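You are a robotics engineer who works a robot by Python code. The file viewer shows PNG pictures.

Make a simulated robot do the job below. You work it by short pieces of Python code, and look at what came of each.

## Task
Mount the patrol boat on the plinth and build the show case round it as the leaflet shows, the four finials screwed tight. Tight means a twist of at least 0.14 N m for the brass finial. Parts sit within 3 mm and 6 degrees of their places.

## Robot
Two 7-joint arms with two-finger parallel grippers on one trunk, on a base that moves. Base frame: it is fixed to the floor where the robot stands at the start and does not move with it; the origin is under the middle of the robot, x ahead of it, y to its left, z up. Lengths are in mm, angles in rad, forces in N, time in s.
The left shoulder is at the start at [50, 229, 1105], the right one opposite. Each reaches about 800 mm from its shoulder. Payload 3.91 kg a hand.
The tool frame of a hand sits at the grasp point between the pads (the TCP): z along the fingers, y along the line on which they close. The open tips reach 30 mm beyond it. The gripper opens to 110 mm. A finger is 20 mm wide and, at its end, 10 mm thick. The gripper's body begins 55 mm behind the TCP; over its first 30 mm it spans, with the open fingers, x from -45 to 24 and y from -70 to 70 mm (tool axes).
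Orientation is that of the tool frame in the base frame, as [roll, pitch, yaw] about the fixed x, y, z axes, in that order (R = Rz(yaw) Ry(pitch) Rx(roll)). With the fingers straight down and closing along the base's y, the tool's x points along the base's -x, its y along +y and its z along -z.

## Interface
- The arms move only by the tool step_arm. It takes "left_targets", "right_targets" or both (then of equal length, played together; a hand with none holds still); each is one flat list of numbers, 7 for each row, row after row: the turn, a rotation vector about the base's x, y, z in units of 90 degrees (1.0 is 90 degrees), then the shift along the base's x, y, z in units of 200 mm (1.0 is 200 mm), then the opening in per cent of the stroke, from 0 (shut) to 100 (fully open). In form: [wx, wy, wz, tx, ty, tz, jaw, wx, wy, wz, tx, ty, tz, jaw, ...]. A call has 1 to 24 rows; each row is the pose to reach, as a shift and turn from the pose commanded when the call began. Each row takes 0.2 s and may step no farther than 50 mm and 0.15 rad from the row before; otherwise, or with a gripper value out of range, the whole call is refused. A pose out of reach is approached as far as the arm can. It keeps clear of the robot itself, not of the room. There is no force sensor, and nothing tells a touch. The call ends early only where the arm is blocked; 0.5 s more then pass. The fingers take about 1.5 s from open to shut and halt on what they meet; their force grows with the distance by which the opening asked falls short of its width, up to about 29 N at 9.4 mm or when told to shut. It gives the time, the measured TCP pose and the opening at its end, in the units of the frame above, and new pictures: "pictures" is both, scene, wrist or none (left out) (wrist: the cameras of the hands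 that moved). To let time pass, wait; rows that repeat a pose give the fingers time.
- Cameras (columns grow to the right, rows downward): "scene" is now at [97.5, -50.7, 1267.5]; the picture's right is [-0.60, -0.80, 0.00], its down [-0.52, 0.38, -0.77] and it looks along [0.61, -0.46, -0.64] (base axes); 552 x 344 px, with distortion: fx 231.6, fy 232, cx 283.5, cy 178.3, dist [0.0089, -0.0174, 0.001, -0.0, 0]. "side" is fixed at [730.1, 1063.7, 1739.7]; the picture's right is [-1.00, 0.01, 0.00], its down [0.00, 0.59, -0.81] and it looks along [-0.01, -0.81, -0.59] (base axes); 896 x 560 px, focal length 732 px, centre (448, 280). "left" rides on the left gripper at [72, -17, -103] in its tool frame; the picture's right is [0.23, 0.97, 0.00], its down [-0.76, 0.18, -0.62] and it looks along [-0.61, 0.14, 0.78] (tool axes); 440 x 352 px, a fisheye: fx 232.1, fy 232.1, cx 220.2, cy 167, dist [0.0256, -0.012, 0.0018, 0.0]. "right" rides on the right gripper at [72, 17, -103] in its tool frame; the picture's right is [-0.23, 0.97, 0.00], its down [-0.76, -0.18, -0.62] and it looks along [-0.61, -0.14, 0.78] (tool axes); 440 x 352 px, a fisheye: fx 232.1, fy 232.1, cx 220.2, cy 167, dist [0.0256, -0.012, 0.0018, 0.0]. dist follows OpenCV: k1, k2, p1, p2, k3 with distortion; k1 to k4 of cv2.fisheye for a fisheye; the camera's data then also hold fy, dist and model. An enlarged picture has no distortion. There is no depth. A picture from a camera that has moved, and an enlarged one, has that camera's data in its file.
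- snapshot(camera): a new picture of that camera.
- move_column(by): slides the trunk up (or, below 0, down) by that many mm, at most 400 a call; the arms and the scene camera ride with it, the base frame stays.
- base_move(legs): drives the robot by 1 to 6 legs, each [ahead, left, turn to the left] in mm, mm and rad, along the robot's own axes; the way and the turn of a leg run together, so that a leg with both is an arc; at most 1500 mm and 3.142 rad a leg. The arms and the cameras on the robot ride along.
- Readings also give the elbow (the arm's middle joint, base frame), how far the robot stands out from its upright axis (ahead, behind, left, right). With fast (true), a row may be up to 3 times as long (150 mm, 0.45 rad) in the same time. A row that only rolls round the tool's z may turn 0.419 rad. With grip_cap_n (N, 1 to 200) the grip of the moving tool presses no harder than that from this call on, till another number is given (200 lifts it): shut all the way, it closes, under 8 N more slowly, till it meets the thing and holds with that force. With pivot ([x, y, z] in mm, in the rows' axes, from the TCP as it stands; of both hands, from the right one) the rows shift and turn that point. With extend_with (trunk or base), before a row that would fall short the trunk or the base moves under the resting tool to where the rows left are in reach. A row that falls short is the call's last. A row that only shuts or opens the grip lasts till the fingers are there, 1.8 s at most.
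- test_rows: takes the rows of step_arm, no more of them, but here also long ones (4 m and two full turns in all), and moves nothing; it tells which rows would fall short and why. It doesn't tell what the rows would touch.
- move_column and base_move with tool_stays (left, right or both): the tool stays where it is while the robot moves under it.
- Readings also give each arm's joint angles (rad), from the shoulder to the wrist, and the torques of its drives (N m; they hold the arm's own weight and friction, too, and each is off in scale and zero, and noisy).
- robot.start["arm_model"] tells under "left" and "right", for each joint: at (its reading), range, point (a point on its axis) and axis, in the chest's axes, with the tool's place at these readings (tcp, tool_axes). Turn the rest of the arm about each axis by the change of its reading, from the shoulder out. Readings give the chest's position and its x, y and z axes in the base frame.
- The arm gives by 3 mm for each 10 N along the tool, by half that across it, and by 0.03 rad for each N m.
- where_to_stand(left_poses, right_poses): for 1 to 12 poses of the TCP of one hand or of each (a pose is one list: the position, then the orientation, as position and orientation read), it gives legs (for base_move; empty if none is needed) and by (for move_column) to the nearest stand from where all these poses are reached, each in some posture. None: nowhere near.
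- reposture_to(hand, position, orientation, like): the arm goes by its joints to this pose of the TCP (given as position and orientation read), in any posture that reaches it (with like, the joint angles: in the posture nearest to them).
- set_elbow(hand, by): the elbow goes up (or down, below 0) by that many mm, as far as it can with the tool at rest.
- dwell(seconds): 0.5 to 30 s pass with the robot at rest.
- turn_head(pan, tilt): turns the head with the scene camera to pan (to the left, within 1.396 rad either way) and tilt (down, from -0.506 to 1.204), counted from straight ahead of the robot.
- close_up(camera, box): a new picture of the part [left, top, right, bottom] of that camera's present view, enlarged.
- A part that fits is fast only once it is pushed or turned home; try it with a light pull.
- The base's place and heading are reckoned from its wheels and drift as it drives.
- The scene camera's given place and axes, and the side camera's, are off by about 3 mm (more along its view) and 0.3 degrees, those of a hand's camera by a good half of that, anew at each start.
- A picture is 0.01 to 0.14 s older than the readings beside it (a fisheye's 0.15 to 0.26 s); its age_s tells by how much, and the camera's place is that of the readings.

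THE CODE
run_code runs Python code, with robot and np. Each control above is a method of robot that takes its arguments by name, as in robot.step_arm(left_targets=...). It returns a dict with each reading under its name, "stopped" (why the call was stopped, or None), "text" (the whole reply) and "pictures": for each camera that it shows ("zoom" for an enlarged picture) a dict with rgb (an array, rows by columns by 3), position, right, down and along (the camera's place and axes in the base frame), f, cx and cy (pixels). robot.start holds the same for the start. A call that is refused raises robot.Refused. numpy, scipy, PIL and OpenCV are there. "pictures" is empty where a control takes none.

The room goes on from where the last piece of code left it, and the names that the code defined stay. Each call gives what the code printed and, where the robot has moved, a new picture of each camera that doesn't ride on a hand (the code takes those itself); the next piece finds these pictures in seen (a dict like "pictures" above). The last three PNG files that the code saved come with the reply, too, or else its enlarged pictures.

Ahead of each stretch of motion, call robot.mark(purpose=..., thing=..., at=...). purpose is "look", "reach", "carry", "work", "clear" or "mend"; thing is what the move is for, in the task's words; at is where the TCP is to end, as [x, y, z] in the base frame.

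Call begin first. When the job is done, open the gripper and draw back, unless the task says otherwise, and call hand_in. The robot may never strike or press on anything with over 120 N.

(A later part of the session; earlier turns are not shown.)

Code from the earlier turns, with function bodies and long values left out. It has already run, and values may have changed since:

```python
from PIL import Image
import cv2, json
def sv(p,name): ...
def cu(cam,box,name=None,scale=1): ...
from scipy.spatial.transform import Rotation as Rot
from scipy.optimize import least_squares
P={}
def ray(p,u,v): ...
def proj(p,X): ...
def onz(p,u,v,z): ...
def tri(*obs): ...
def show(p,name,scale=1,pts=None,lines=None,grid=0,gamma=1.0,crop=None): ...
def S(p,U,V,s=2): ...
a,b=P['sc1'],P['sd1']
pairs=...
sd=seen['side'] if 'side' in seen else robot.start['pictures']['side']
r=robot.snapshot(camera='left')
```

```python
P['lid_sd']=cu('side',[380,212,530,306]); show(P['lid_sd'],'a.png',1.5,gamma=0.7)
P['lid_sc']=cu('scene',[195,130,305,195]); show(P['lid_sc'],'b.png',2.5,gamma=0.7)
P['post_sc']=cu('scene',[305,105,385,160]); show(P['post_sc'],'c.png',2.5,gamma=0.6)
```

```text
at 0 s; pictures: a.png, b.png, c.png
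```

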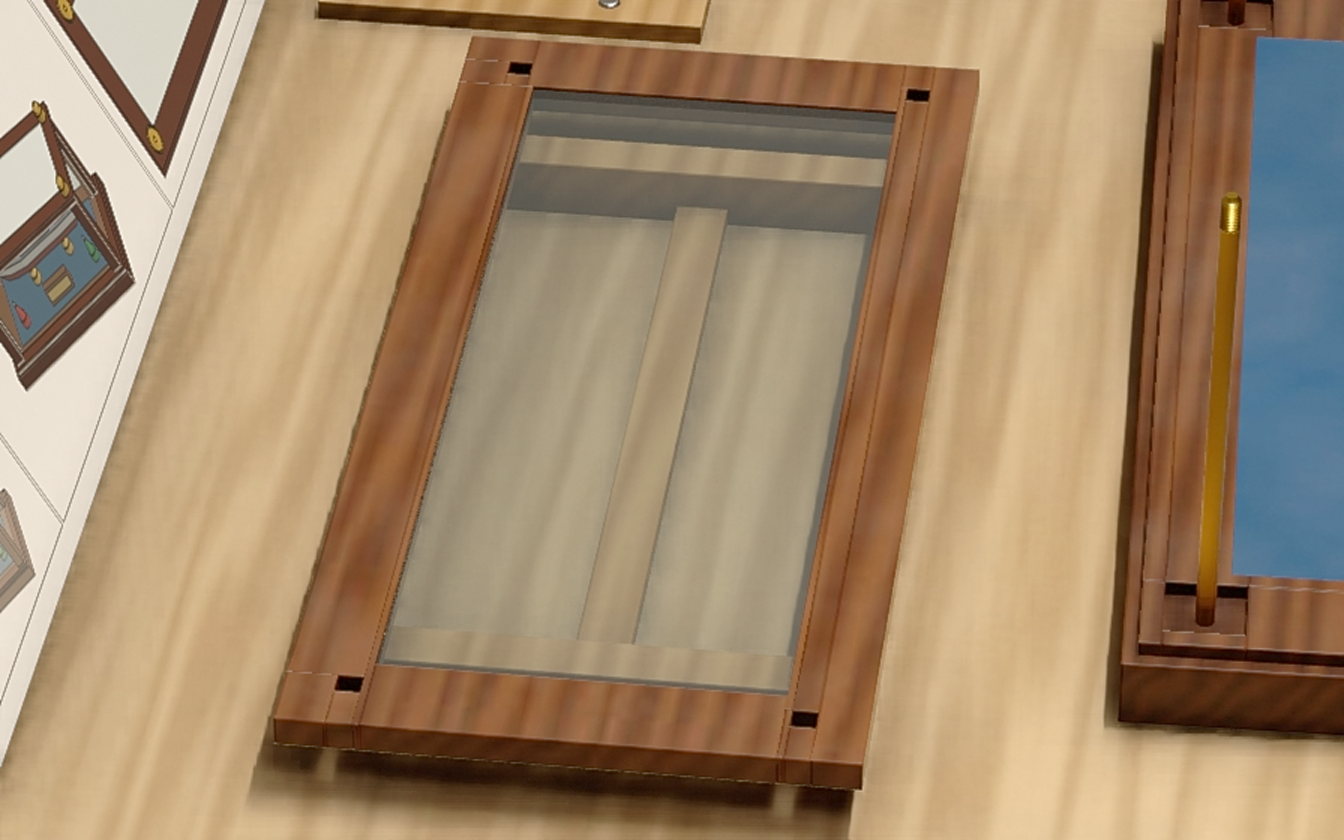

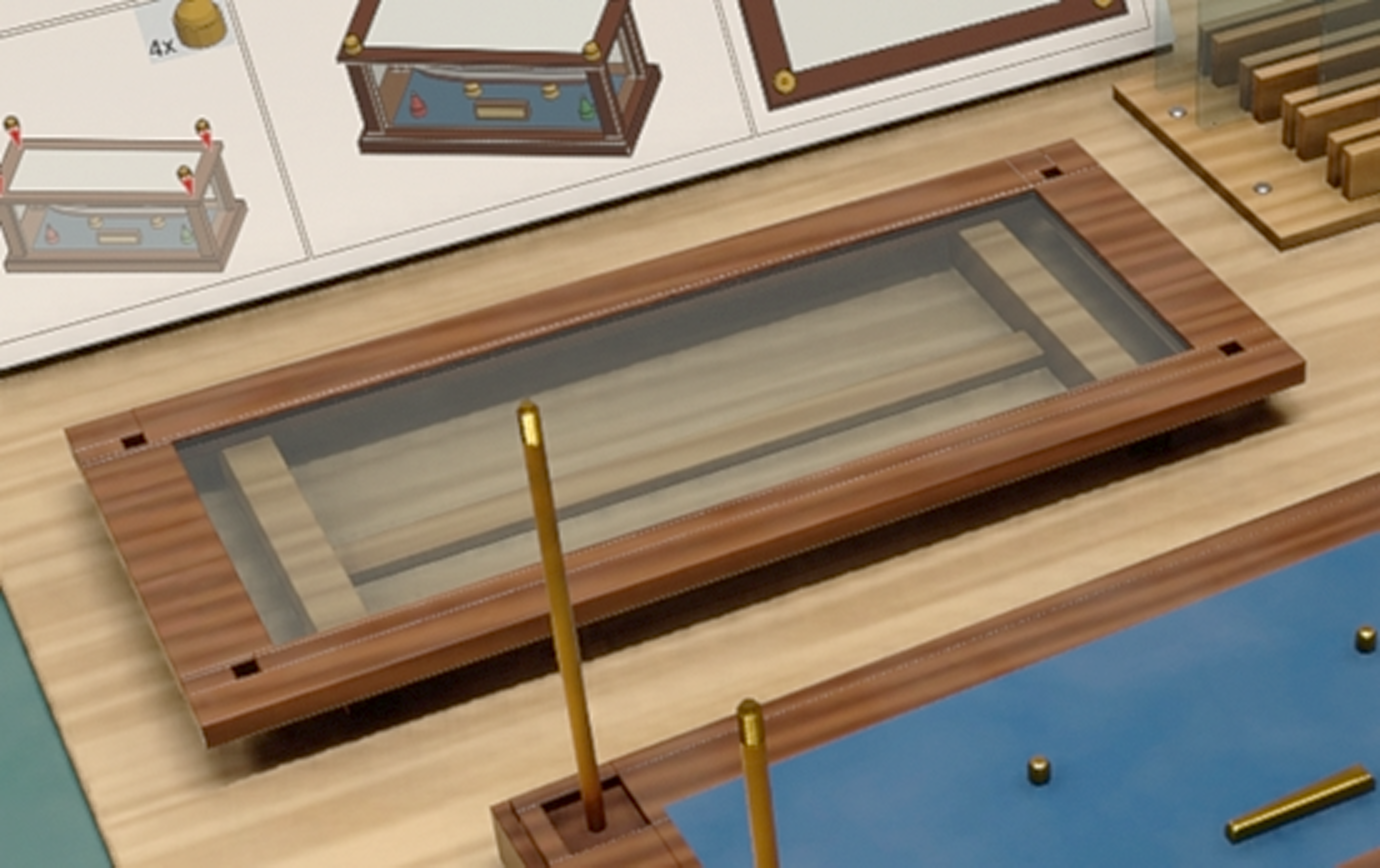

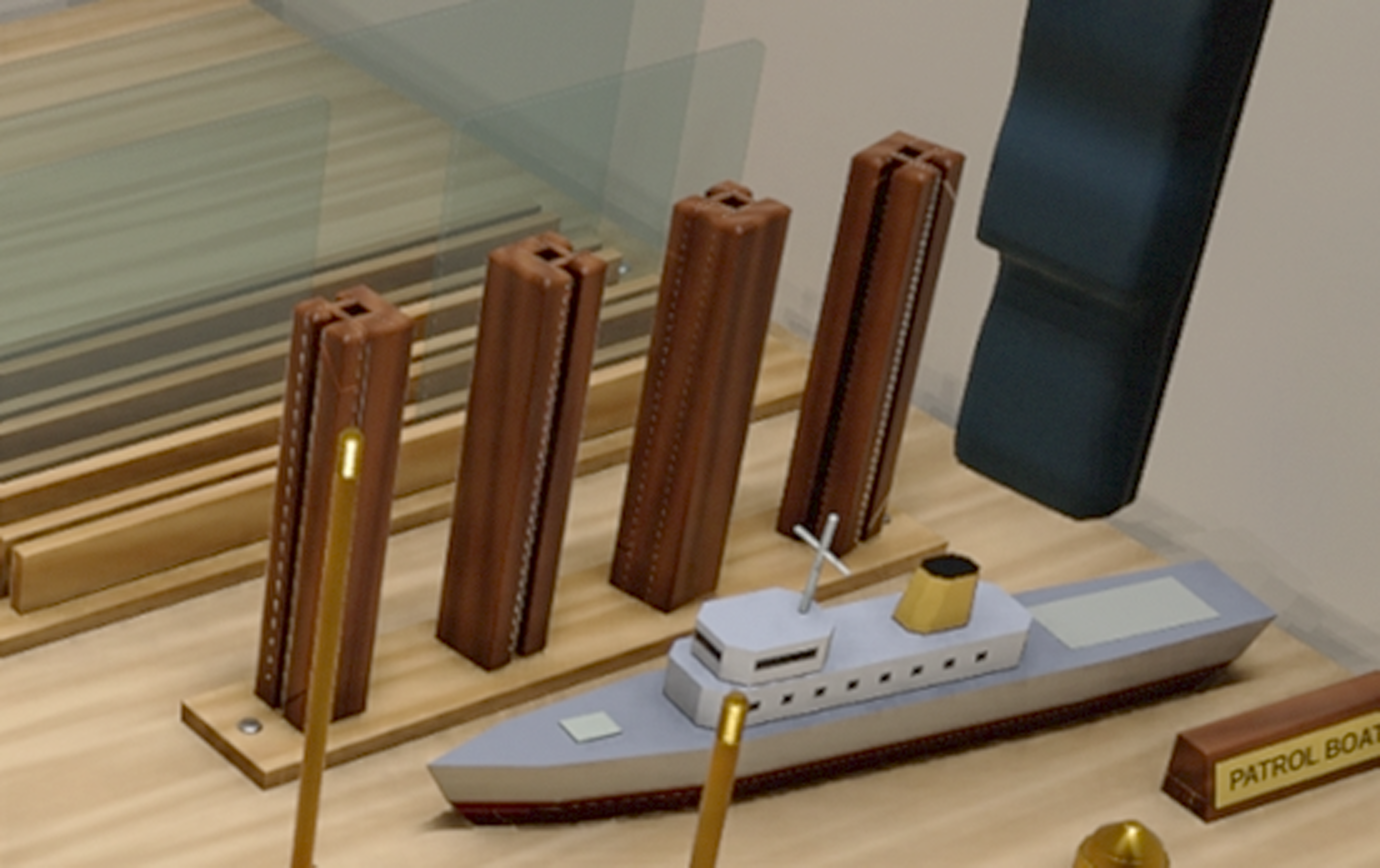

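```python
def ony(p,u,v,y):
    o,d=ray(p,u,v); return o+d*(y-o[1])/d[1]
for n,(u,v,y) in {'Rknee':(690,436,-60),'Rknee_front':(662,425,-110),'Lknee':(735,533,160),'Lknee_front':(692,520,110),'pelvisfront':(755,300,0),'chestfront':(778,200,0)}.items(): print(n,ony(sd,u,v,y))
print('baseboard',onz(sd,586,368,0),onz(sd,680,376,0))
P['rob']=cu('side',[600,100,896,400]); show(P['rob'],'a.png',1.5,gamma=0.6)
P['wall']=cu('side',[330,80,700,400]); show(P['wall'],'b.png',1.5,gamma=0.7)
D=[np.pi,0,np.pi]
for nm,pose in {'ped':[930,108,790],'finA':[1041,166,790],'finB':[1058,325,790]}.items():
    for pitch in (0,0.5):
        print(nm,pitch,robot.where_to_stand(left_poses=[pose+[np.pi,pitch,np.pi]])['text'])
print(Rot.from_euler('xyz',[np.pi,0.5,np.pi]).as_matrix())
```

```text
Rknee [174.07 -60.   481.87]
Rknee_front [ 222.12 -110.    464.08]
Lknee [133.05 160.   434.92]
Lknee_front [202.7  110.   409.72]
pelvisfront [155.24   0.   915.82]
chestfront [ 169.      0.   1127.14]
baseboard [ 236.21 -802.47    0.  ] [ -79.1  -759.94    0.  ]
ped 0 legs: [[225.0, 0.0, 0.0], [0.0, 0.0, -1.047]]
by: -100.0
ped 0.5 legs: [[300.0, -75.0, 0.0]]
by: -100.0
finA 0 legs: [[300.0, 300.0, 0.0], [0.0, 0.0, -1.571]]
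by: -100.0
finA 0.5 legs: [[225.0, 75.0, 0.0], [0.0, 0.0, -1.047]]
by: -100.0
finB 0 legs: [[300.0, 375.0, 0.0], [0.0, 0.0, -1.047]]
by: -100.0
finB 0.5 legs: [[300.0, 150.0, 0.0], [0.0, 0.0, -0.524]]
by: -100.0
[[-0.88  0.    0.48]
 [ 0.    1.    0.  ]
 [-0.48  0.   -0.88]]
at 0 s; pictures: scene, side, a.png, b.png
```

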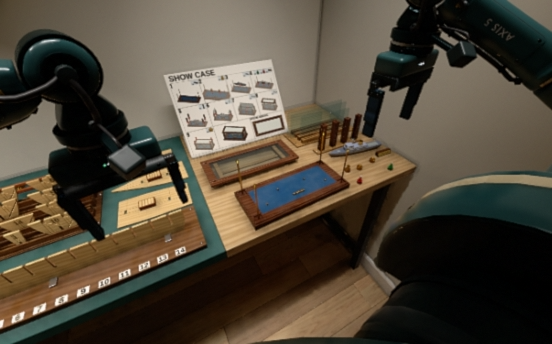

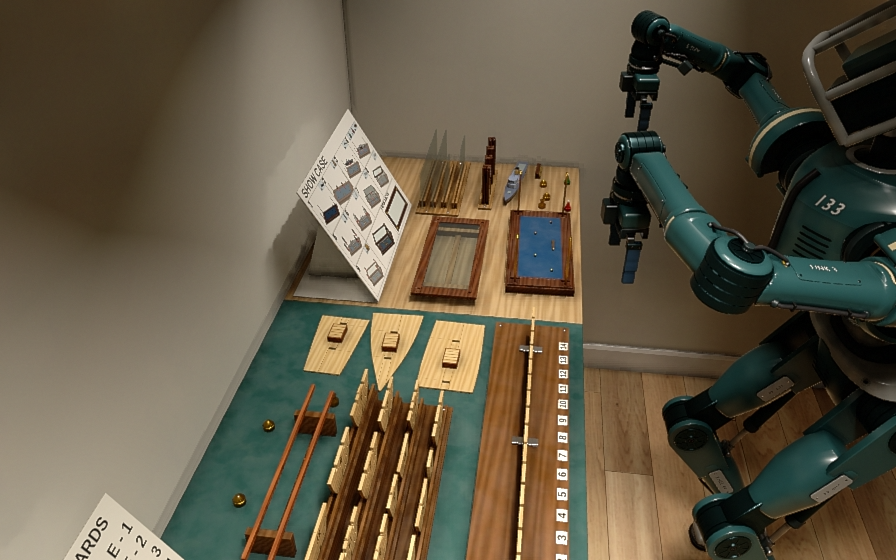

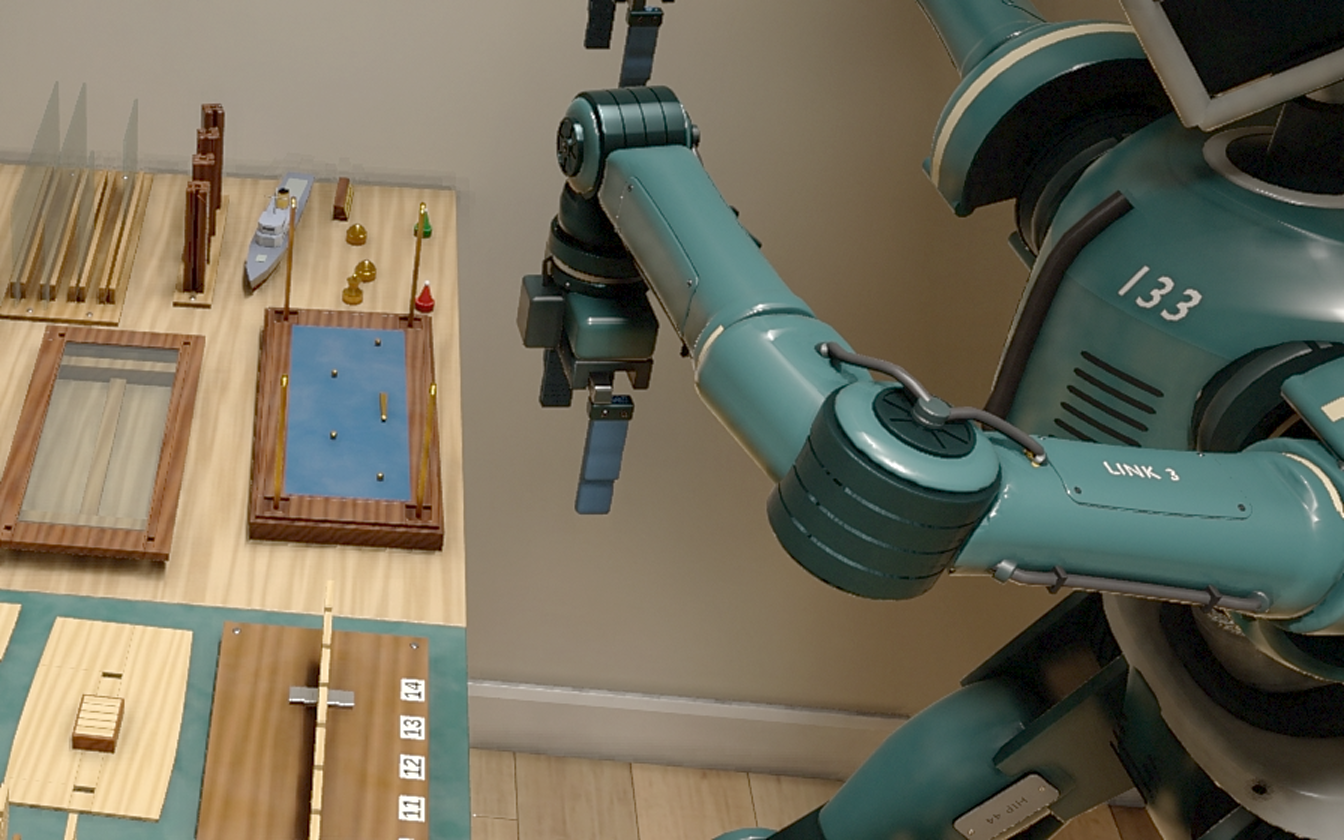

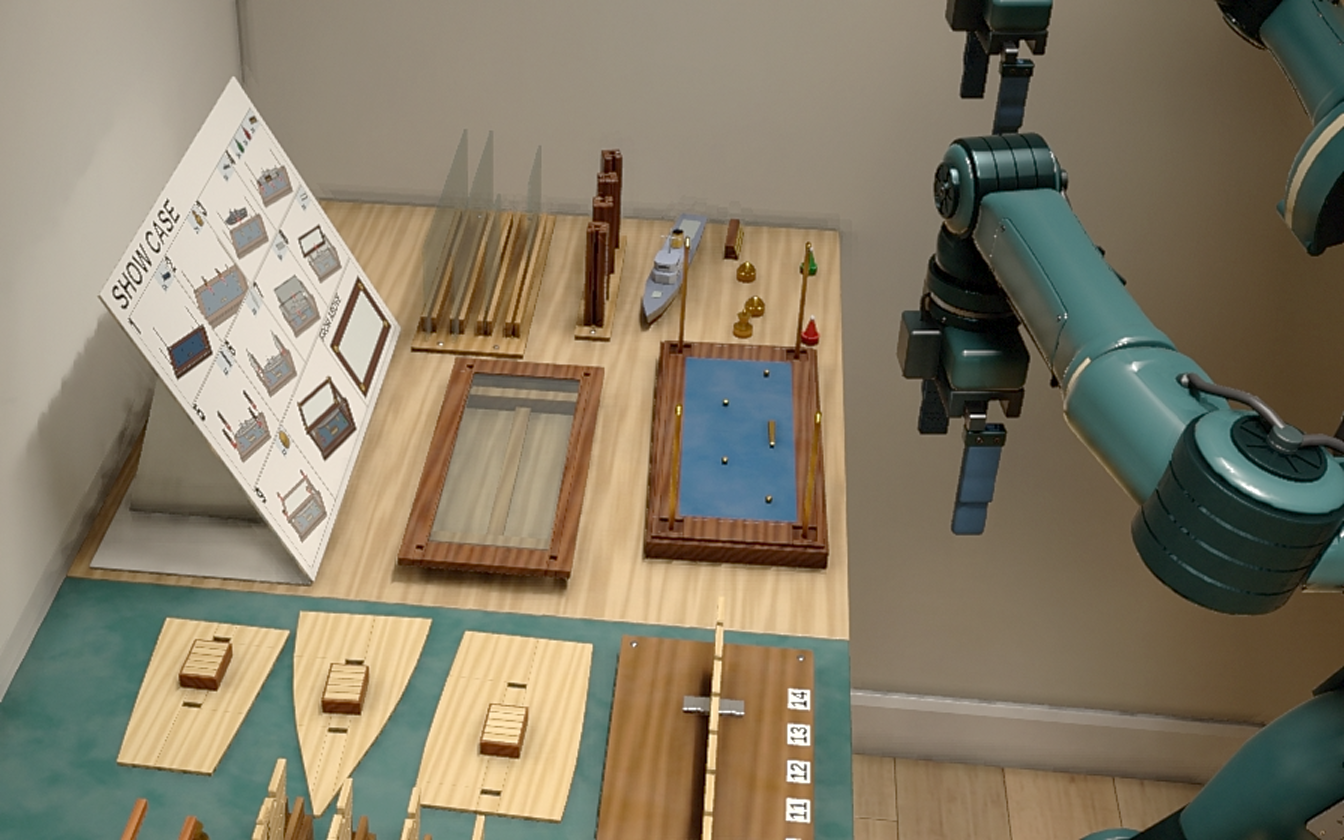

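```python
AM=robot.start['arm_model']
def rv(v): return Rot.from_rotvec(v).as_matrix()
def Rz(a): return rv([0,0,a])
def Ry(a): return rv([0,a,0])
def Rx(a): return rv([a,0,0])
def eul(R): return Rot.from_matrix(R).as_euler('xyz')
def mat(e): return Rot.from_euler('xyz',e).as_matrix()
RD=mat([np.pi,0,np.pi])
ARM={h:dict(at=np.array(AM[h]['at']),rng=np.array(AM[h]['range']),pt=np.array(AM[h]['point']),ax=np.array(AM[h]['axis'])/np.linalg.norm(AM[h]['axis'],axis=1)[:,None],tcp=np.array(AM[h]['tcp']),R=np.array(AM[h]['tool_axes']).T) for h in AM}
def _rod(a,t):
    K=np.array([[0,-a[2],a[1]],[a[2],0,-a[0]],[-a[1],a[0],0]]); return np.eye(3)+np.sin(t)*K+(1-np.cos(t))*K@K
def fk(h,q,full=False):
    A=ARM[h];R=np.eye(3);t=np.zeros(3);pts=[];axs=[]
    for i in range(7):
        pts.append(R@A['pt'][i]+t);axs.append(R@A['ax'][i])
        Ri=_rod(A['ax'][i],q[i]-A['at'][i]); t=t+R@(A['pt'][i]-Ri@A['pt'][i]); R=R@Ri
    if full: return R@A['tcp']+t,R@A['R'],np.array(pts),np.array(axs)
    return R@A['tcp']+t,R@A['R']
def ik(h,p,R,q0,n=100,margin=0.03,center=0.0):
    q=np.array(q0,float);lo=ARM[h]['rng'][:,0]+margin;hi=ARM[h]['rng'][:,1]-margin
    for it in range(n):
        x,Rc,pts,axs=fk(h,q,True)
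        e=np.r_[(p-x)/300,Rot.from_matrix(R@Rc.T).as_rotvec()]
        if np.linalg.norm(e)<2e-4: break
        J=np.r_[np.cross(axs,x-pts).T/300,axs.T]
        w=np.ones(7)
        for k in range(3):
            Jw=J*w; dq=w*(Jw.T@np.linalg.solve(Jw@Jw.T+1e-3*np.eye(6),e))
            bad=((q<=lo+1e-6)&(dq<0))|((q>=hi-1e-6)&(dq>0))
            if not bad.any(): break
            w[bad]=0
        dq*=min(1,0.3/max(abs(dq).max(),1e-9))
        q=np.clip(q+dq,lo,hi)
    return q,np.linalg.norm(e)
def to_chest(base,p,R):
    bx,by,hd,cz=base; Rb=Rz(hd); return Rb.T@(np.array(p,float)-[bx,by,cz]),Rb.T@R
def from_chest(base,p):
    bx,by,hd,cz=base; return np.array(p)@Rz(hd).T+[bx,by,cz]
for h in ARM:
    print(h,fk(h,np.zeros(7)+[0,0,0,0.035,0,0,0],True)[2])
    # shoulder-wrist distance
    for j4 in (0.035,0.3,0.5,0.8,2.0,2.5):
        pts=fk(h,[0,0,0,j4,0,0,0],True)[2]; print(j4,np.linalg.norm(pts[5]-pts[1]).round(),end='; ')
TH=-0.145
def uv(p): return (np.atleast_2d(p)@Rz(TH)).squeeze()
def xy(u,v,z=0): return Rz(TH)@np.array([u,v,z],float)
print(robot.test_rows(right_targets=[0,0,0,160/200,-150/200,-280/200,50]))
```

```text
left [[  50.    164.6     0.  ]
 [  50.    229.      0.  ]
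 [  49.98  229.    -92.97]
 [  70.02  229.05 -309.95]
 [  53.28  229.06 -406.53]
 [  60.48  229.05 -610.45]
 [  62.42  229.13 -665.42]]
0.035 611.0; 0.3 609.0; 0.5 601.0; 0.8 577.0; 2.0 363.0; 2.5 231.0; right [[  50.   -164.6     0.  ]
 [  50.   -229.      0.  ]
 [  49.96 -229.01  -92.96]
 [  69.93 -229.   -310.03]
 [  53.27 -229.03 -406.74]
 [  60.46 -229.12 -610.62]
 [  62.39 -229.13 -665.58]]
0.035 611.0; 0.3 609.0; 0.5 601.0; 0.8 578.0; 2.0 363.0; 2.5 230.0; {'stopped': None, 'text': 'right hand would fall short: row 1 (row 1: joint 7 at its end (1 is at the shoulder); short by 201.0 mm and 0.0 rad; another posture of the arm reaches the last pose; with extend_with the robot looks for a place from which the rows are in reach)', 'right hand would fall short': 'row 1 (row 1: joint 7 at its end (1 is at the shoulder); short by 201.0 mm and 0.0 rad; another posture of the arm reaches the last pose; with extend_with the robot looks for a place from which the rows are in reach)', 'pictures': {}}
at 0 s; pictures: scene, side
```

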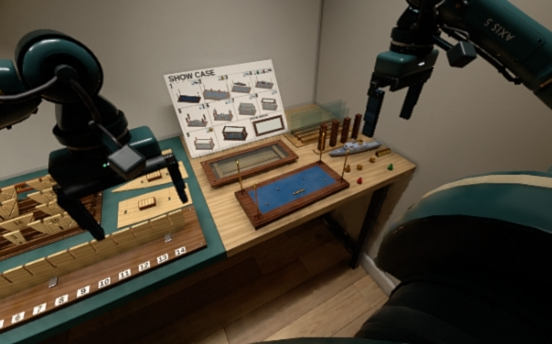

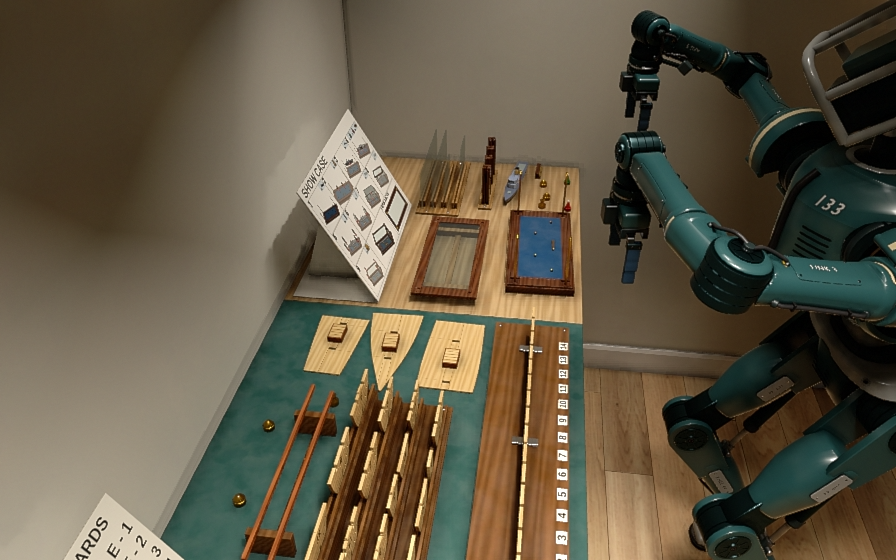

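```python
p=P['rob']
for n,(U,V) in {'plate_top':(1088,594),'plate_mid':(1020,635),'plate_end':(962,684),'thigh1':(900,722),'thigh2':(850,770),'thigh3':(825,810)}.items():
    print(n,[ony(*S(p,U,V,1.5),y).round() for y in(-100,-150,-200)])
for n,(U,V) in {'ring':(1105,610),'ring2':(1120,655),'ring3':(1160,720),'chest':(990,410),'chest2':(1030,290)}.items():
    o,d=ray(*S(p,U,V,1.5)); t=-(o[:2]@d[:2])/(d[:2]@d[:2]); X=o+t*d; print(n,X,np.hypot(*X[:2]))
P['rob2']=cu('side',[650,240,896,560]); show(P['rob2'],'a.png',1.6,gamma=0.55,lines=[[[160*np.cos(a),160*np.sin(a),750] for a in np.linspace(0,6.283,30)],[[0,0,0],[0,0,1100]]])
```

```text
plate_top [array([  -8., -100.,  807.]), array([ -40., -150.,  766.]), array([ -72., -200.,  726.])]
plate_mid [array([  31., -100.,  768.]), array([   1., -150.,  726.]), array([ -29., -200.,  685.])]
plate_end [array([  62., -100.,  720.]), array([  34., -150.,  676.]), array([   5., -200.,  633.])]
thigh1 [array([ 100., -100.,  682.]), array([  73., -150.,  637.]), array([  46., -200.,  591.])]
thigh2 [array([ 128., -100.,  632.]), array([ 102., -150.,  585.]), array([  76., -200.,  537.])]
thigh3 [array([ 138., -100.,  589.]), array([ 113., -150.,  539.]), array([  87., -200.,  490.])]
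ring [ 28.04 -18.19 858.1 ] 33.425009033876755
ring2 [ 12.41  -8.31 826.21] 14.929161659013934
ring3 [-18.5   13.19 785.47] 22.720405564518497
chest [123.54 -66.31 990.29] 140.21484127822762
chest2 [ 122.05  -65.71 1082.14] 138.6179826333292
at 0 s; pictures: a.png
```

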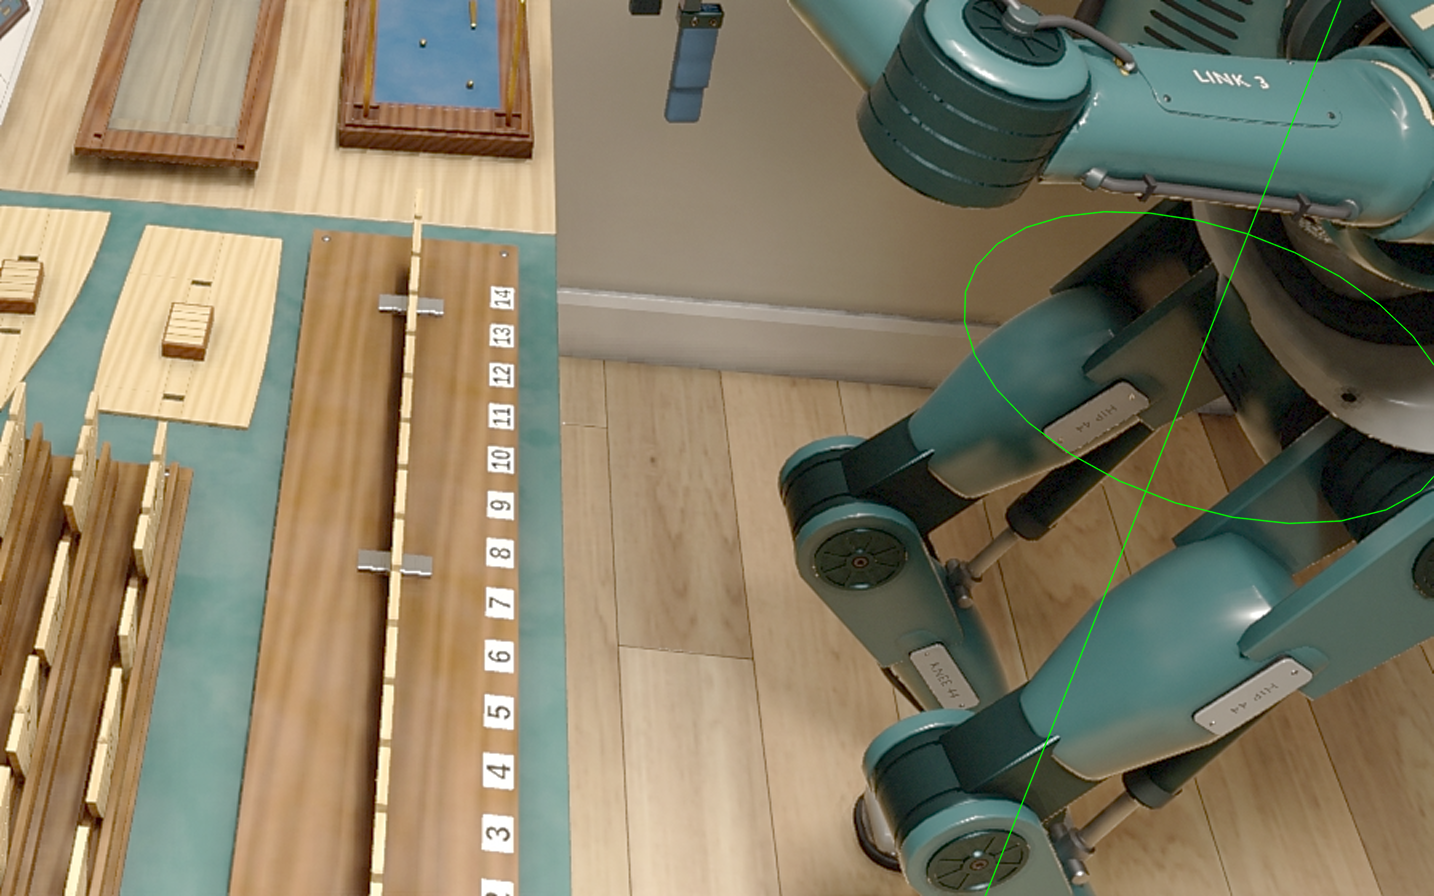

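```python
P['r0a']=cu('right',[180,90,360,190]); show(P['r0a'],'a.png',3,gamma=0.8)
P['r0b']=cu('right',[70,95,210,215]); show(P['r0b'],'b.png',3,gamma=0.8)
P['l0a']=cu('left',[0,30,130,180]); show(P['l0a'],'c.png',3,gamma=0.8)
for k in('r0a','r0b','l0a'): print({a:b for a,b in P[k].items() if a!='rgb'},P[k]['rgb'].shape)
```

```text
{'position': array([ 235.1, -440.9, 1185.7]), 'right': array([ 0.23,  0.97, -0.  ]), 'down': array([ 0.76, -0.18,  0.62]), 'along': array([ 0.61, -0.14, -0.78]), 'f': 493.9, 'cx': 89.3, 'cy': 288.6, 'age_s': 0.162} (440, 440, 3)
{'position': array([ 235.1, -440.9, 1185.7]), 'right': array([ 0.23,  0.97, -0.  ]), 'down': array([ 0.76, -0.18,  0.62]), 'along': array([ 0.61, -0.14, -0.78]), 'f': 601.7, 'cx': 466.4, 'cy': 258.7, 'age_s': 0.162} (440, 440, 3)
{'position': array([ 345.1,  -32.3, 1123.7]), 'right': array([-0.23,  0.97,  0.  ]), 'down': array([0.76, 0.18, 0.62]), 'along': array([ 0.61,  0.14, -0.78]), 'f': 350.4, 'cx': 582.9, 'cy': 387.2, 'age_s': 0.251} (440, 440, 3)
at 0 s; pictures: a.png, b.png, c.png
```

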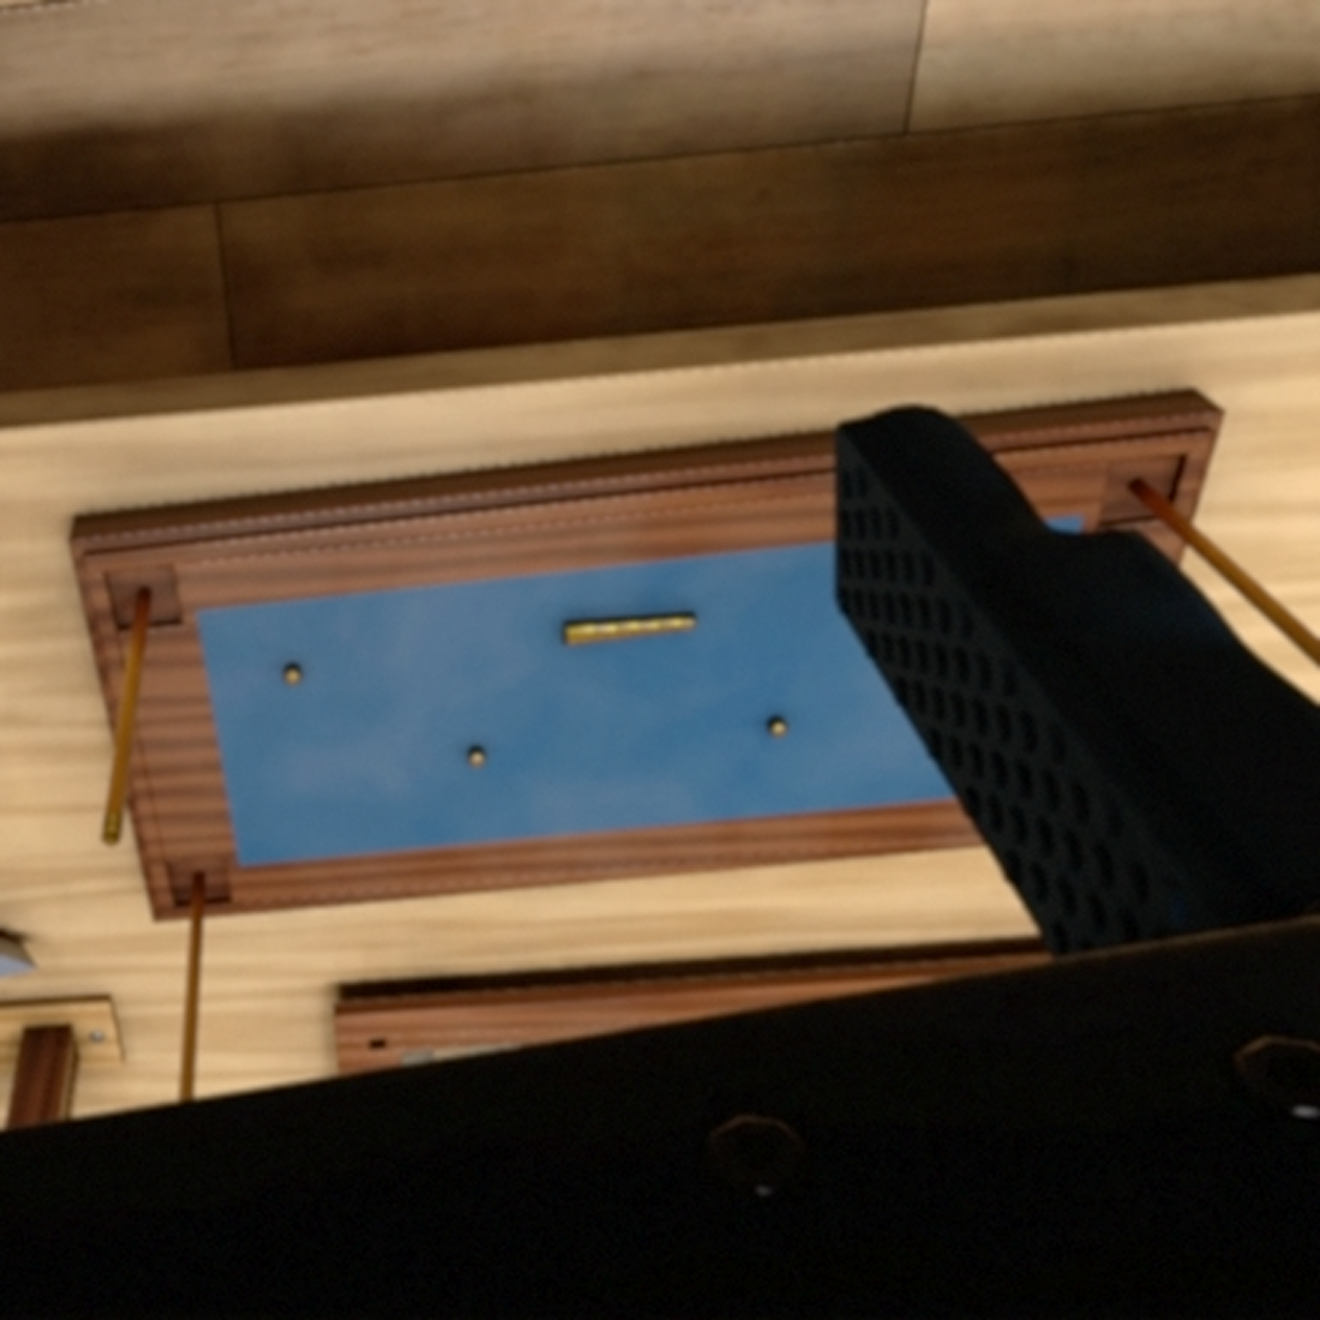

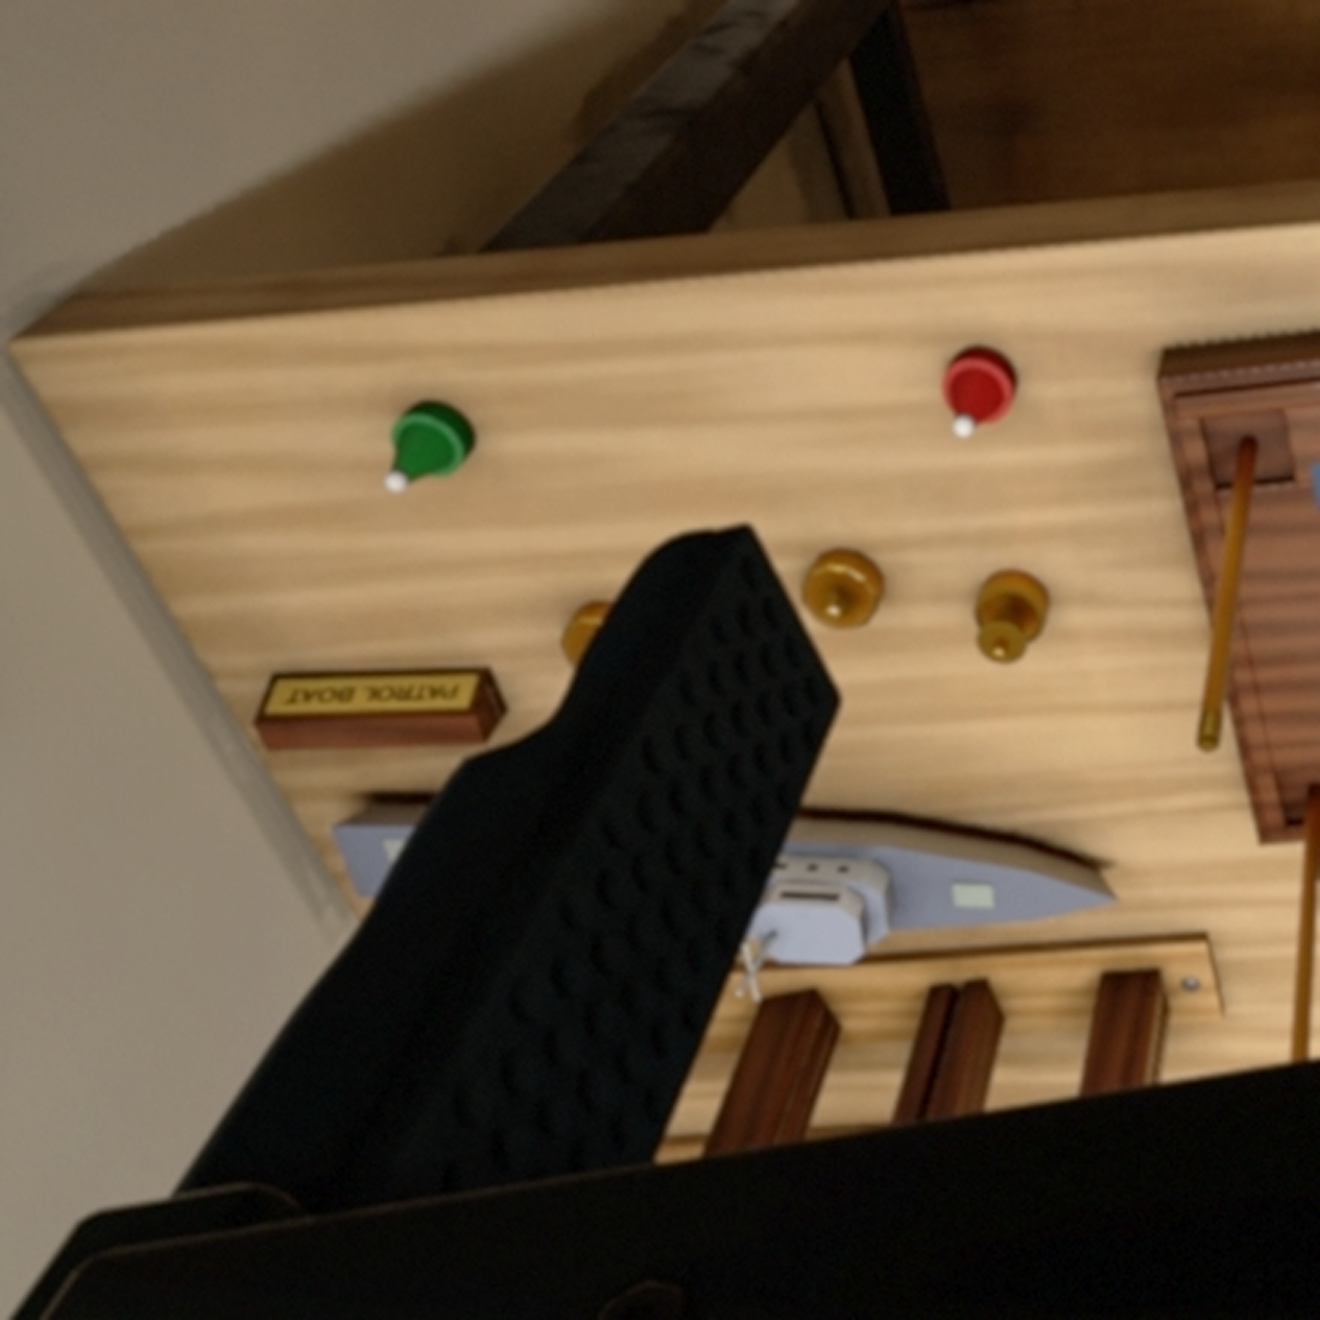

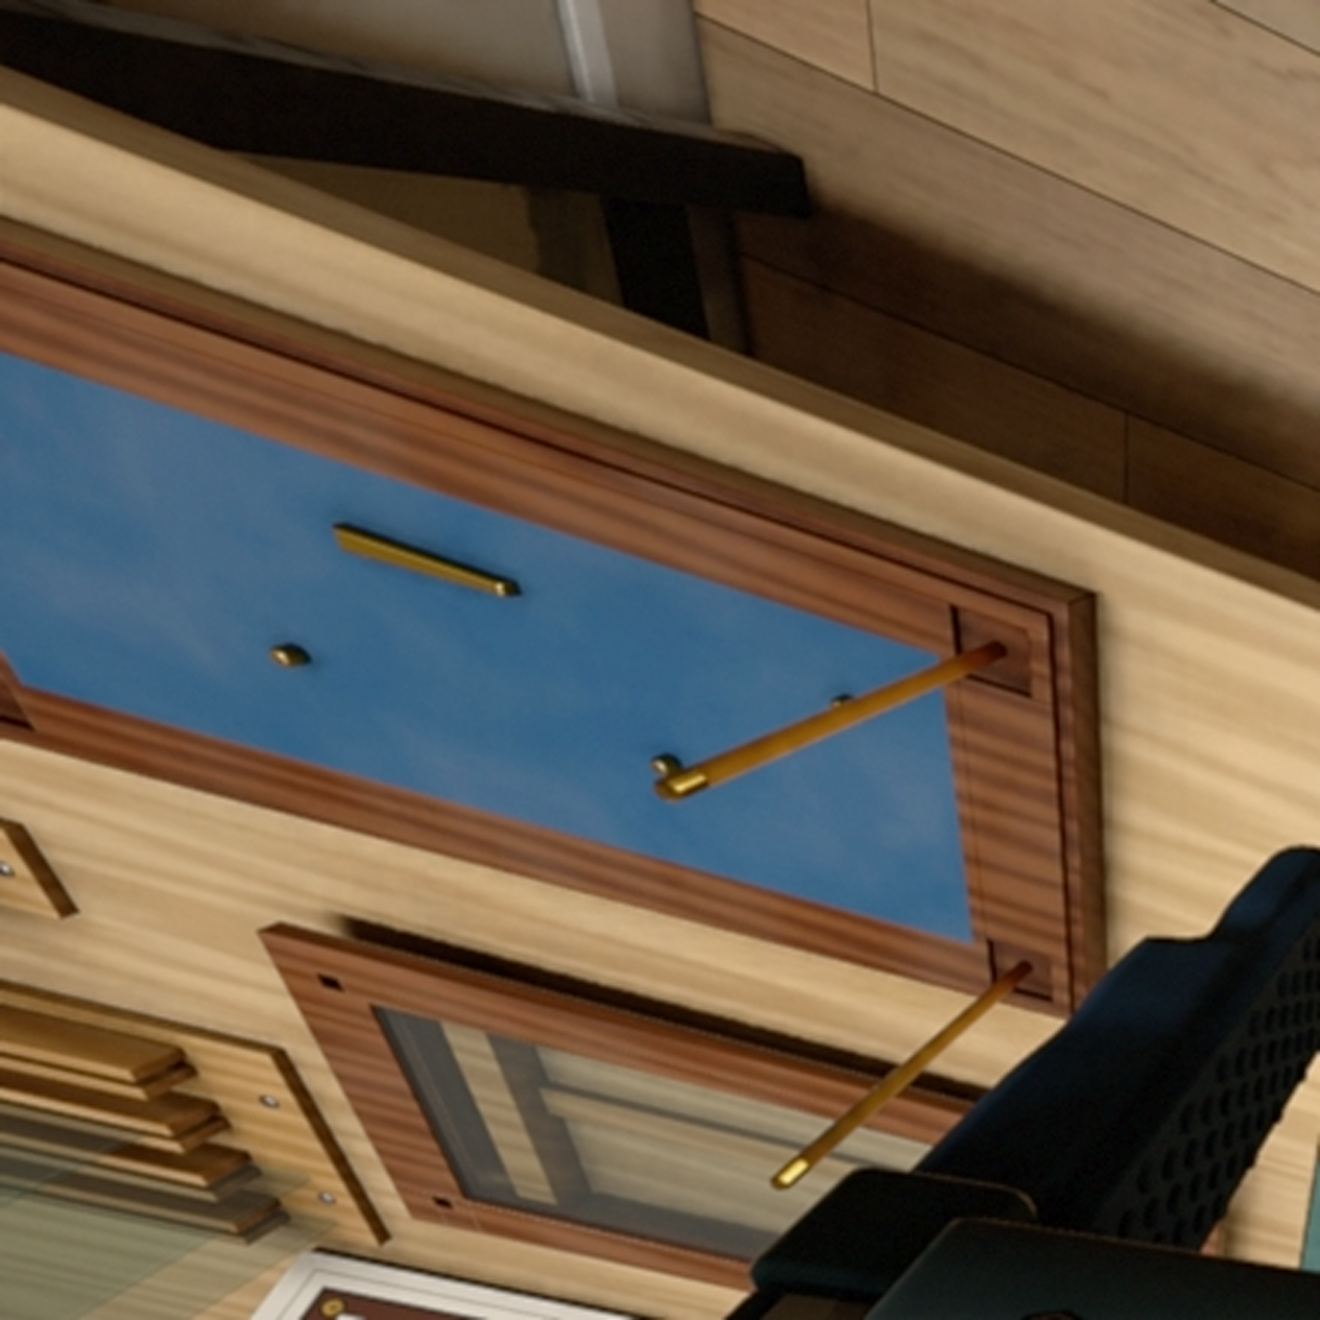

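```python
def adj(p,d):
    q=dict(p);R=rv(d[3:6]);q['position']=np.array(p['position'])+d[:3]
    for k in('right','down','along'): q[k]=R@np.array(p[k])
    return q
OBS=[]
def ob(pic,cam,s,**k):
    for n,(U,V) in k.items(): OBS.append((pic,cam,n,(U+.5)/s-.5,(V+.5)/s-.5))
for k,(x,y) in pairs.items():
    ob('sc1','scene',2,**{k:x}); ob('sd1','side',1,**{k:y})
ob('sc1','scene',2,rodFR_top=(919,101),cornerFR_top=(934,338),cornerFR_bot=(930,367),lidholeBR=(439,46),lidBR=(451,29))
ob('r0a','right',3,pegL_top=(778,728),pegR_top=(477,759),buoyR=(292,676),rodFL_bot=(1138,488),rodFR_bot=(144,594),rodBR_bot=(198,877),rodFR_top=(111,836),blueFR=(197,609),blueBR=(239,865),blueFL=(1082,517),cornerFL_top=(1223,412),cornerFL_bot=(1197,390),cornerFR_top=(70,543),cornerFR_bot=(77,519),lidholeFR=(377,1043),lidFR=(334,1009))
ob('r0b','right',3,red_top=(963,426),green_top=(396,481),ped_top=(1000,652),rodFR_top=(1209,741),rodFR_bot=(1248,443),bow=(1116,899),sternF=(333,827),cornerFR_top=(1159,378),cornerFR_bot=(1165,352),tblFR=(8,342))
ob('l0a','left',3,pegR_top=(281,654),rodFL_bot=(998,651),rodFL_top=(664,789),rodBL_top=(779,1183),rodBL_bot=(1026,968),blueBL=(972,943),lidholeFR=(331,982),lidholeBR=(442,1202),lidFR=(259,934),cornerFL_top=(1070,602),cornerFL_bot=(1096,594))
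ob('lid_sd','side',1.5,lidholeFR=(918,95),lidholeBR=(520,68),lidholeFL=(804,720),lidholeBL=(349,684),lidFR=(979,71),lidBR=(472,37),lidFL=(862,765),lidBL=(274,716),lidFL_bot=(861,789),rodBL_top=(1232,195),rodBL_bot=(1205,622))
ob('lid_sc','scene',2.5,lidholeFR=(1231,348),lidholeBR=(1050,172),lidholeFL=(244,667),lidholeBL=(133,440),lidFR=(1305,361),lidBR=(1072,140),lidFL=(202,724),lidBL=(65,429),lidFL_bot=(211,747),rodBL_top=(527,405),rodFL_top=(750,705),rodBL_bot=(597,825),pegL_top=(1039,764))
ob('post_sc','scene',2.5,post1=(353,310),post2=(549,254),post3=(731,201),post4=(909,152),rodBR_top=(351,433),rodFR_top=(735,697),bow=(428,766),sternF=(1276,616),sternB=(1206,561),mast=(833,517),funnel=(951,567),fin2top=(1132,823))
P['sd2']=cu('side',[470,130,600,215])
ob('sd2','side',1,post1=(130,237),post2=(142,174),post3=(154,111),post4=(166,54),rodBR_top=(355,266),rodFR_top=(658,280),bow=(252,462),sternF=(403,213),sternB=(342,207),mast=(314,247),funnel=(332,253),fin2top=(503,328),fin1top=(525,414),ped_top=(498,449),red_top=(669,469),green_top=(666,297))
par0=dict(px=500,py=-385,pz=785,pyaw=-0.115,ra=56,rb=144,rh=121,rd=4,ba=50,bb=130,pgu=12,pgv=47,pgh=6,bu=-30,bv=102,ca=75,cb=163,ct=-4,cbz=-22,lx=706,ly=-357,lz=786,lyaw=-0.12,la=75,lb=163,lt=10)
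def model(a):
    M={}
    def F(u,v,z): return np.array([a['px'],a['py'],a['pz']])+Rz(a['pyaw'])@np.array([u,v,z],float)
    def L(u,v,z): return np.array([a['lx'],a['ly'],a['lz']])+Rz(a['lyaw'])@np.array([u,v,z],float)
    for f,su in(('F',-1),('B',1)):
        for l,sv_ in(('L',1),('R',-1)):
            c=f+l
            M['rod'+c+'_top']=F(su*a['ra'],sv_*a['rb'],a['rh']);M['rod'+c+'_bot']=F(su*a['ra'],sv_*a['rb'],-a['rd'])
            M['blue'+c]=F(su*a['ba'],sv_*a['bb'],0)
            M['corner'+c+'_top']=F(su*a['ca'],sv_*a['cb'],a['ct']);M['corner'+c+'_bot']=F(su*a['ca'],sv_*a['cb'],a['cbz'])
            M['lidhole'+c]=L(su*a['ra'],sv_*a['rb'],0);M['lid'+c]=L(su*a['la'],sv_*a['lb'],0);M['lid'+c+'_bot']=L(su*a['la'],sv_*a['lb'],-a['lt'])
    for l,s in(('L',1),('R',-1)):
        M['peg'+l+'_top']=F(a['pgu'],s*a['pgv'],a['pgh']);M['buoy'+l]=F(a['bu'],s*a['bv'],a['pgh'])
    return M
names=list(par0);M0=model(par0)
cnt={}
for o in OBS: cnt.setdefault(o[2],set()).add(o[1])
free=[n for n in cnt if n not in M0 and len(cnt[n])>1]
init={n:tri(*[(P[o[0]],o[3],o[4]) for o in OBS if o[2]==n])[0] for n in free}
cams=['scene','side','right','left'];sig={'scene':(3,.0052),'side':(3,.0052),'right':(1.8,.004),'left':(1.8,.004)}
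def unpack(x):
    a=dict(zip(names,x));M=model(a);k=len(names)
    for n in free: M[n]=x[k:k+3];k+=3
    return a,M,{c:x[k+6*i:k+6*i+6] for i,c in enumerate(cams)}
def res(x):
    a,M,D=unpack(x);r=[];PP={}
    for pic,cam,n,u,v in OBS:
        if n not in M: continue
        if pic not in PP: PP[pic]=adj(P[pic],D[cam])
        r+=list((proj(PP[pic],M[n])[0]-[u,v])/(1.0 if cam=='side' else 0.6))
    for c in cams: r+=list(D[c][:3]/sig[c][0])+list(D[c][3:]/sig[c][1])
    return np.array(r)
x0=np.r_[list(par0.values()),np.concatenate([init[n] for n in free]),np.zeros(24)]
sol=least_squares(res,x0,loss='soft_l1',x_scale='jac')
A,M,D=unpack(sol.x)
print({k:round(v,4) for k,v in A.items()})
for n in free: print(n,M[n],uv(M[n]))
for c in D: print(c,D[c][:3],np.degrees(D[c][3:]))
r=res(sol.x);k=0
for o in OBS:
    if o[2] in M:
        if np.hypot(*r[k:k+2])>2: print(o[:3],r[k:k+2])
        k+=2
print(np.sqrt(np.mean(r**2)))
```

```text
{'px': np.float64(508.1696), 'py': np.float64(-387.7236), 'pz': np.float64(783.7667), 'pyaw': np.float64(-0.1085), 'ra': np.float64(56.0187), 'rb': np.float64(146.0125), 'rh': np.float64(120.2758), 'rd': np.float64(4.046), 'ba': np.float64(49.679), 'bb': np.float64(130.7902), 'pgu': np.float64(11.8123), 'pgv': np.float64(48.0677), 'pgh': np.float64(4.8446), 'bu': np.float64(-25.9056), 'bv': np.float64(103.8492), 'ca': np.float64(75.3642), 'cb': np.float64(165.4677), 'ct': np.float64(-4.4414), 'cbz': np.float64(-21.3813), 'lx': np.float64(716.1704), 'ly': np.float64(-355.6228), 'lz': np.float64(783.585), 'lyaw': np.float64(-0.1372), 'la': np.float64(71.6936), 'lb': np.float64(161.3267), 'lt': np.float64(7.8642)}
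red_top [ 413.17 -592.6   786.58] [ 494.46 -526.69  786.58]
ped_top [ 478.8  -608.15  787.14] [ 561.65 -532.59  787.14]
fin1top [ 462.77 -649.33  780.04] [ 551.74 -575.65  780.04]
green_top [ 394.73 -736.22  786.92] [ 496.96 -671.46  786.92]
bow [ 575.99 -608.96  780.62] [ 657.93 -519.34  780.62]
sternF [ 495.95 -823.81  781.16] [ 609.78 -743.5   781.16]
post1 [ 626.73 -620.07  874.39] [ 709.75 -523.    874.39]
post2 [ 619.35 -676.5   873.89] [ 710.6  -579.91  873.89]
post3 [ 611.77 -731.05  874.6 ] [ 710.98 -634.98  874.6 ]
post4 [ 603.93 -786.92  874.04] [ 711.3  -691.4   874.04]
sternB [ 521.92 -831.29  781.12] [ 636.56 -747.15  781.12]
mast [ 546.41 -704.24  827.3 ] [ 642.43 -617.9   827.3 ]
funnel [ 535.07 -739.6   806.33] [ 636.33 -654.52  806.33]
fin2top [ 463.29 -724.59  778.29] [ 563.12 -650.05  778.29]
scene [-0.4   2.41  0.45] [ 0.33 -0.15  0.03]
side [ 1.15  0.82 -2.9 ] [-0.12 -0.11  0.23]
right [-0.35  0.37  1.07] [-0.04  0.05  0.06]
left [ 0.1  -1.96 -0.33] [-0.02  0.27  0.01]
('sd1', 'side', 'rodFR_bot') [-2.4  -1.64]
('sd1', 'side', 'cornerFL_top') [0.23 2.2 ]
('sc1', 'scene', 'cornerFR_bot') [-2.13 -1.66]
('r0a', 'right', 'rodFL_bot') [-1.5  -1.88]
('r0a', 'right', 'lidFR') [0.6  4.38]
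('l0a', 'left', 'cornerFL_top') [-1.66  1.27]
('lid_sd', 'side', 'rodBL_top') [-0.3   2.14]
0.7646566456771976
at 0 s; pictures: 040_zoom.png
```

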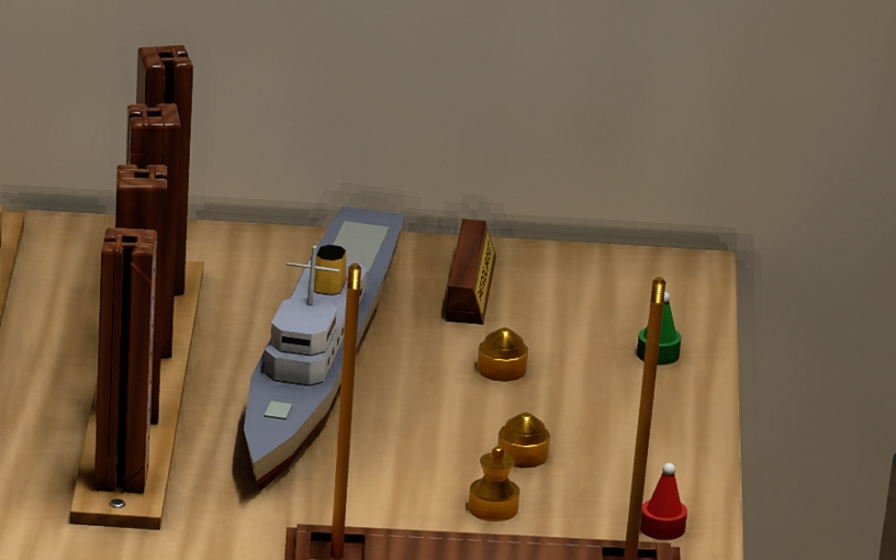

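```python
D0=dict(D);A0=dict(A);M1=dict(M)
ZT=762.0
def C(k,cam): return adj(P[k],D0[cam])
s2=C('sd2','side')
def width(p,u1,u2,v,z):
    return np.linalg.norm(onz(p,u1,v,z)-onz(p,u2,v,z))
print('fin dia',width(s2,478,528,358,772),'ped dia',width(s2,469,520,499,770),'ped cap',width(s2,481,515,461,783),'buoy',width(s2,642,687,518,770),'post',width(s2,102,156,237,874))
print('plate',[uv(onz(s2,*q,ZT)) for q in((446,321),(484,323),(496,258))],[uv(onz(s2,*q,ZT+16)) for q in((447,286),(473,288),(463,220),(487,221))])
P['pan_sd']=cu('side',[400,115,530,220]);P['pan_sc']=cu('scene',[275,90,365,150])
show(P['pan_sd'],'a.png',1.5,gamma=0.8);show(P['pan_sc'],'b.png',2.5,gamma=0.8)
P['far_sd']=cu('side',[270,360,420,460]);show(P['far_sd'],'c.png',1.5,gamma=0.7)
```

```text
fin dia 20.779496710632937 ped dia 20.243978911602298 ped cap 13.484747542077246 buoy 17.7453759600628 post 20.967297947830705
plate [array([ 587.33, -683.99,  762.  ]), array([ 571.25, -684.4 ,  762.  ]), array([ 568.39, -744.88,  762.  ])] [array([ 588.04, -685.13,  778.  ]), array([ 577.05, -684.82,  778.  ]), array([ 583.91, -747.35,  778.  ]), array([ 573.56, -747.82,  778.  ])]
at 0 s; pictures: a.png, b.png, c.png
```

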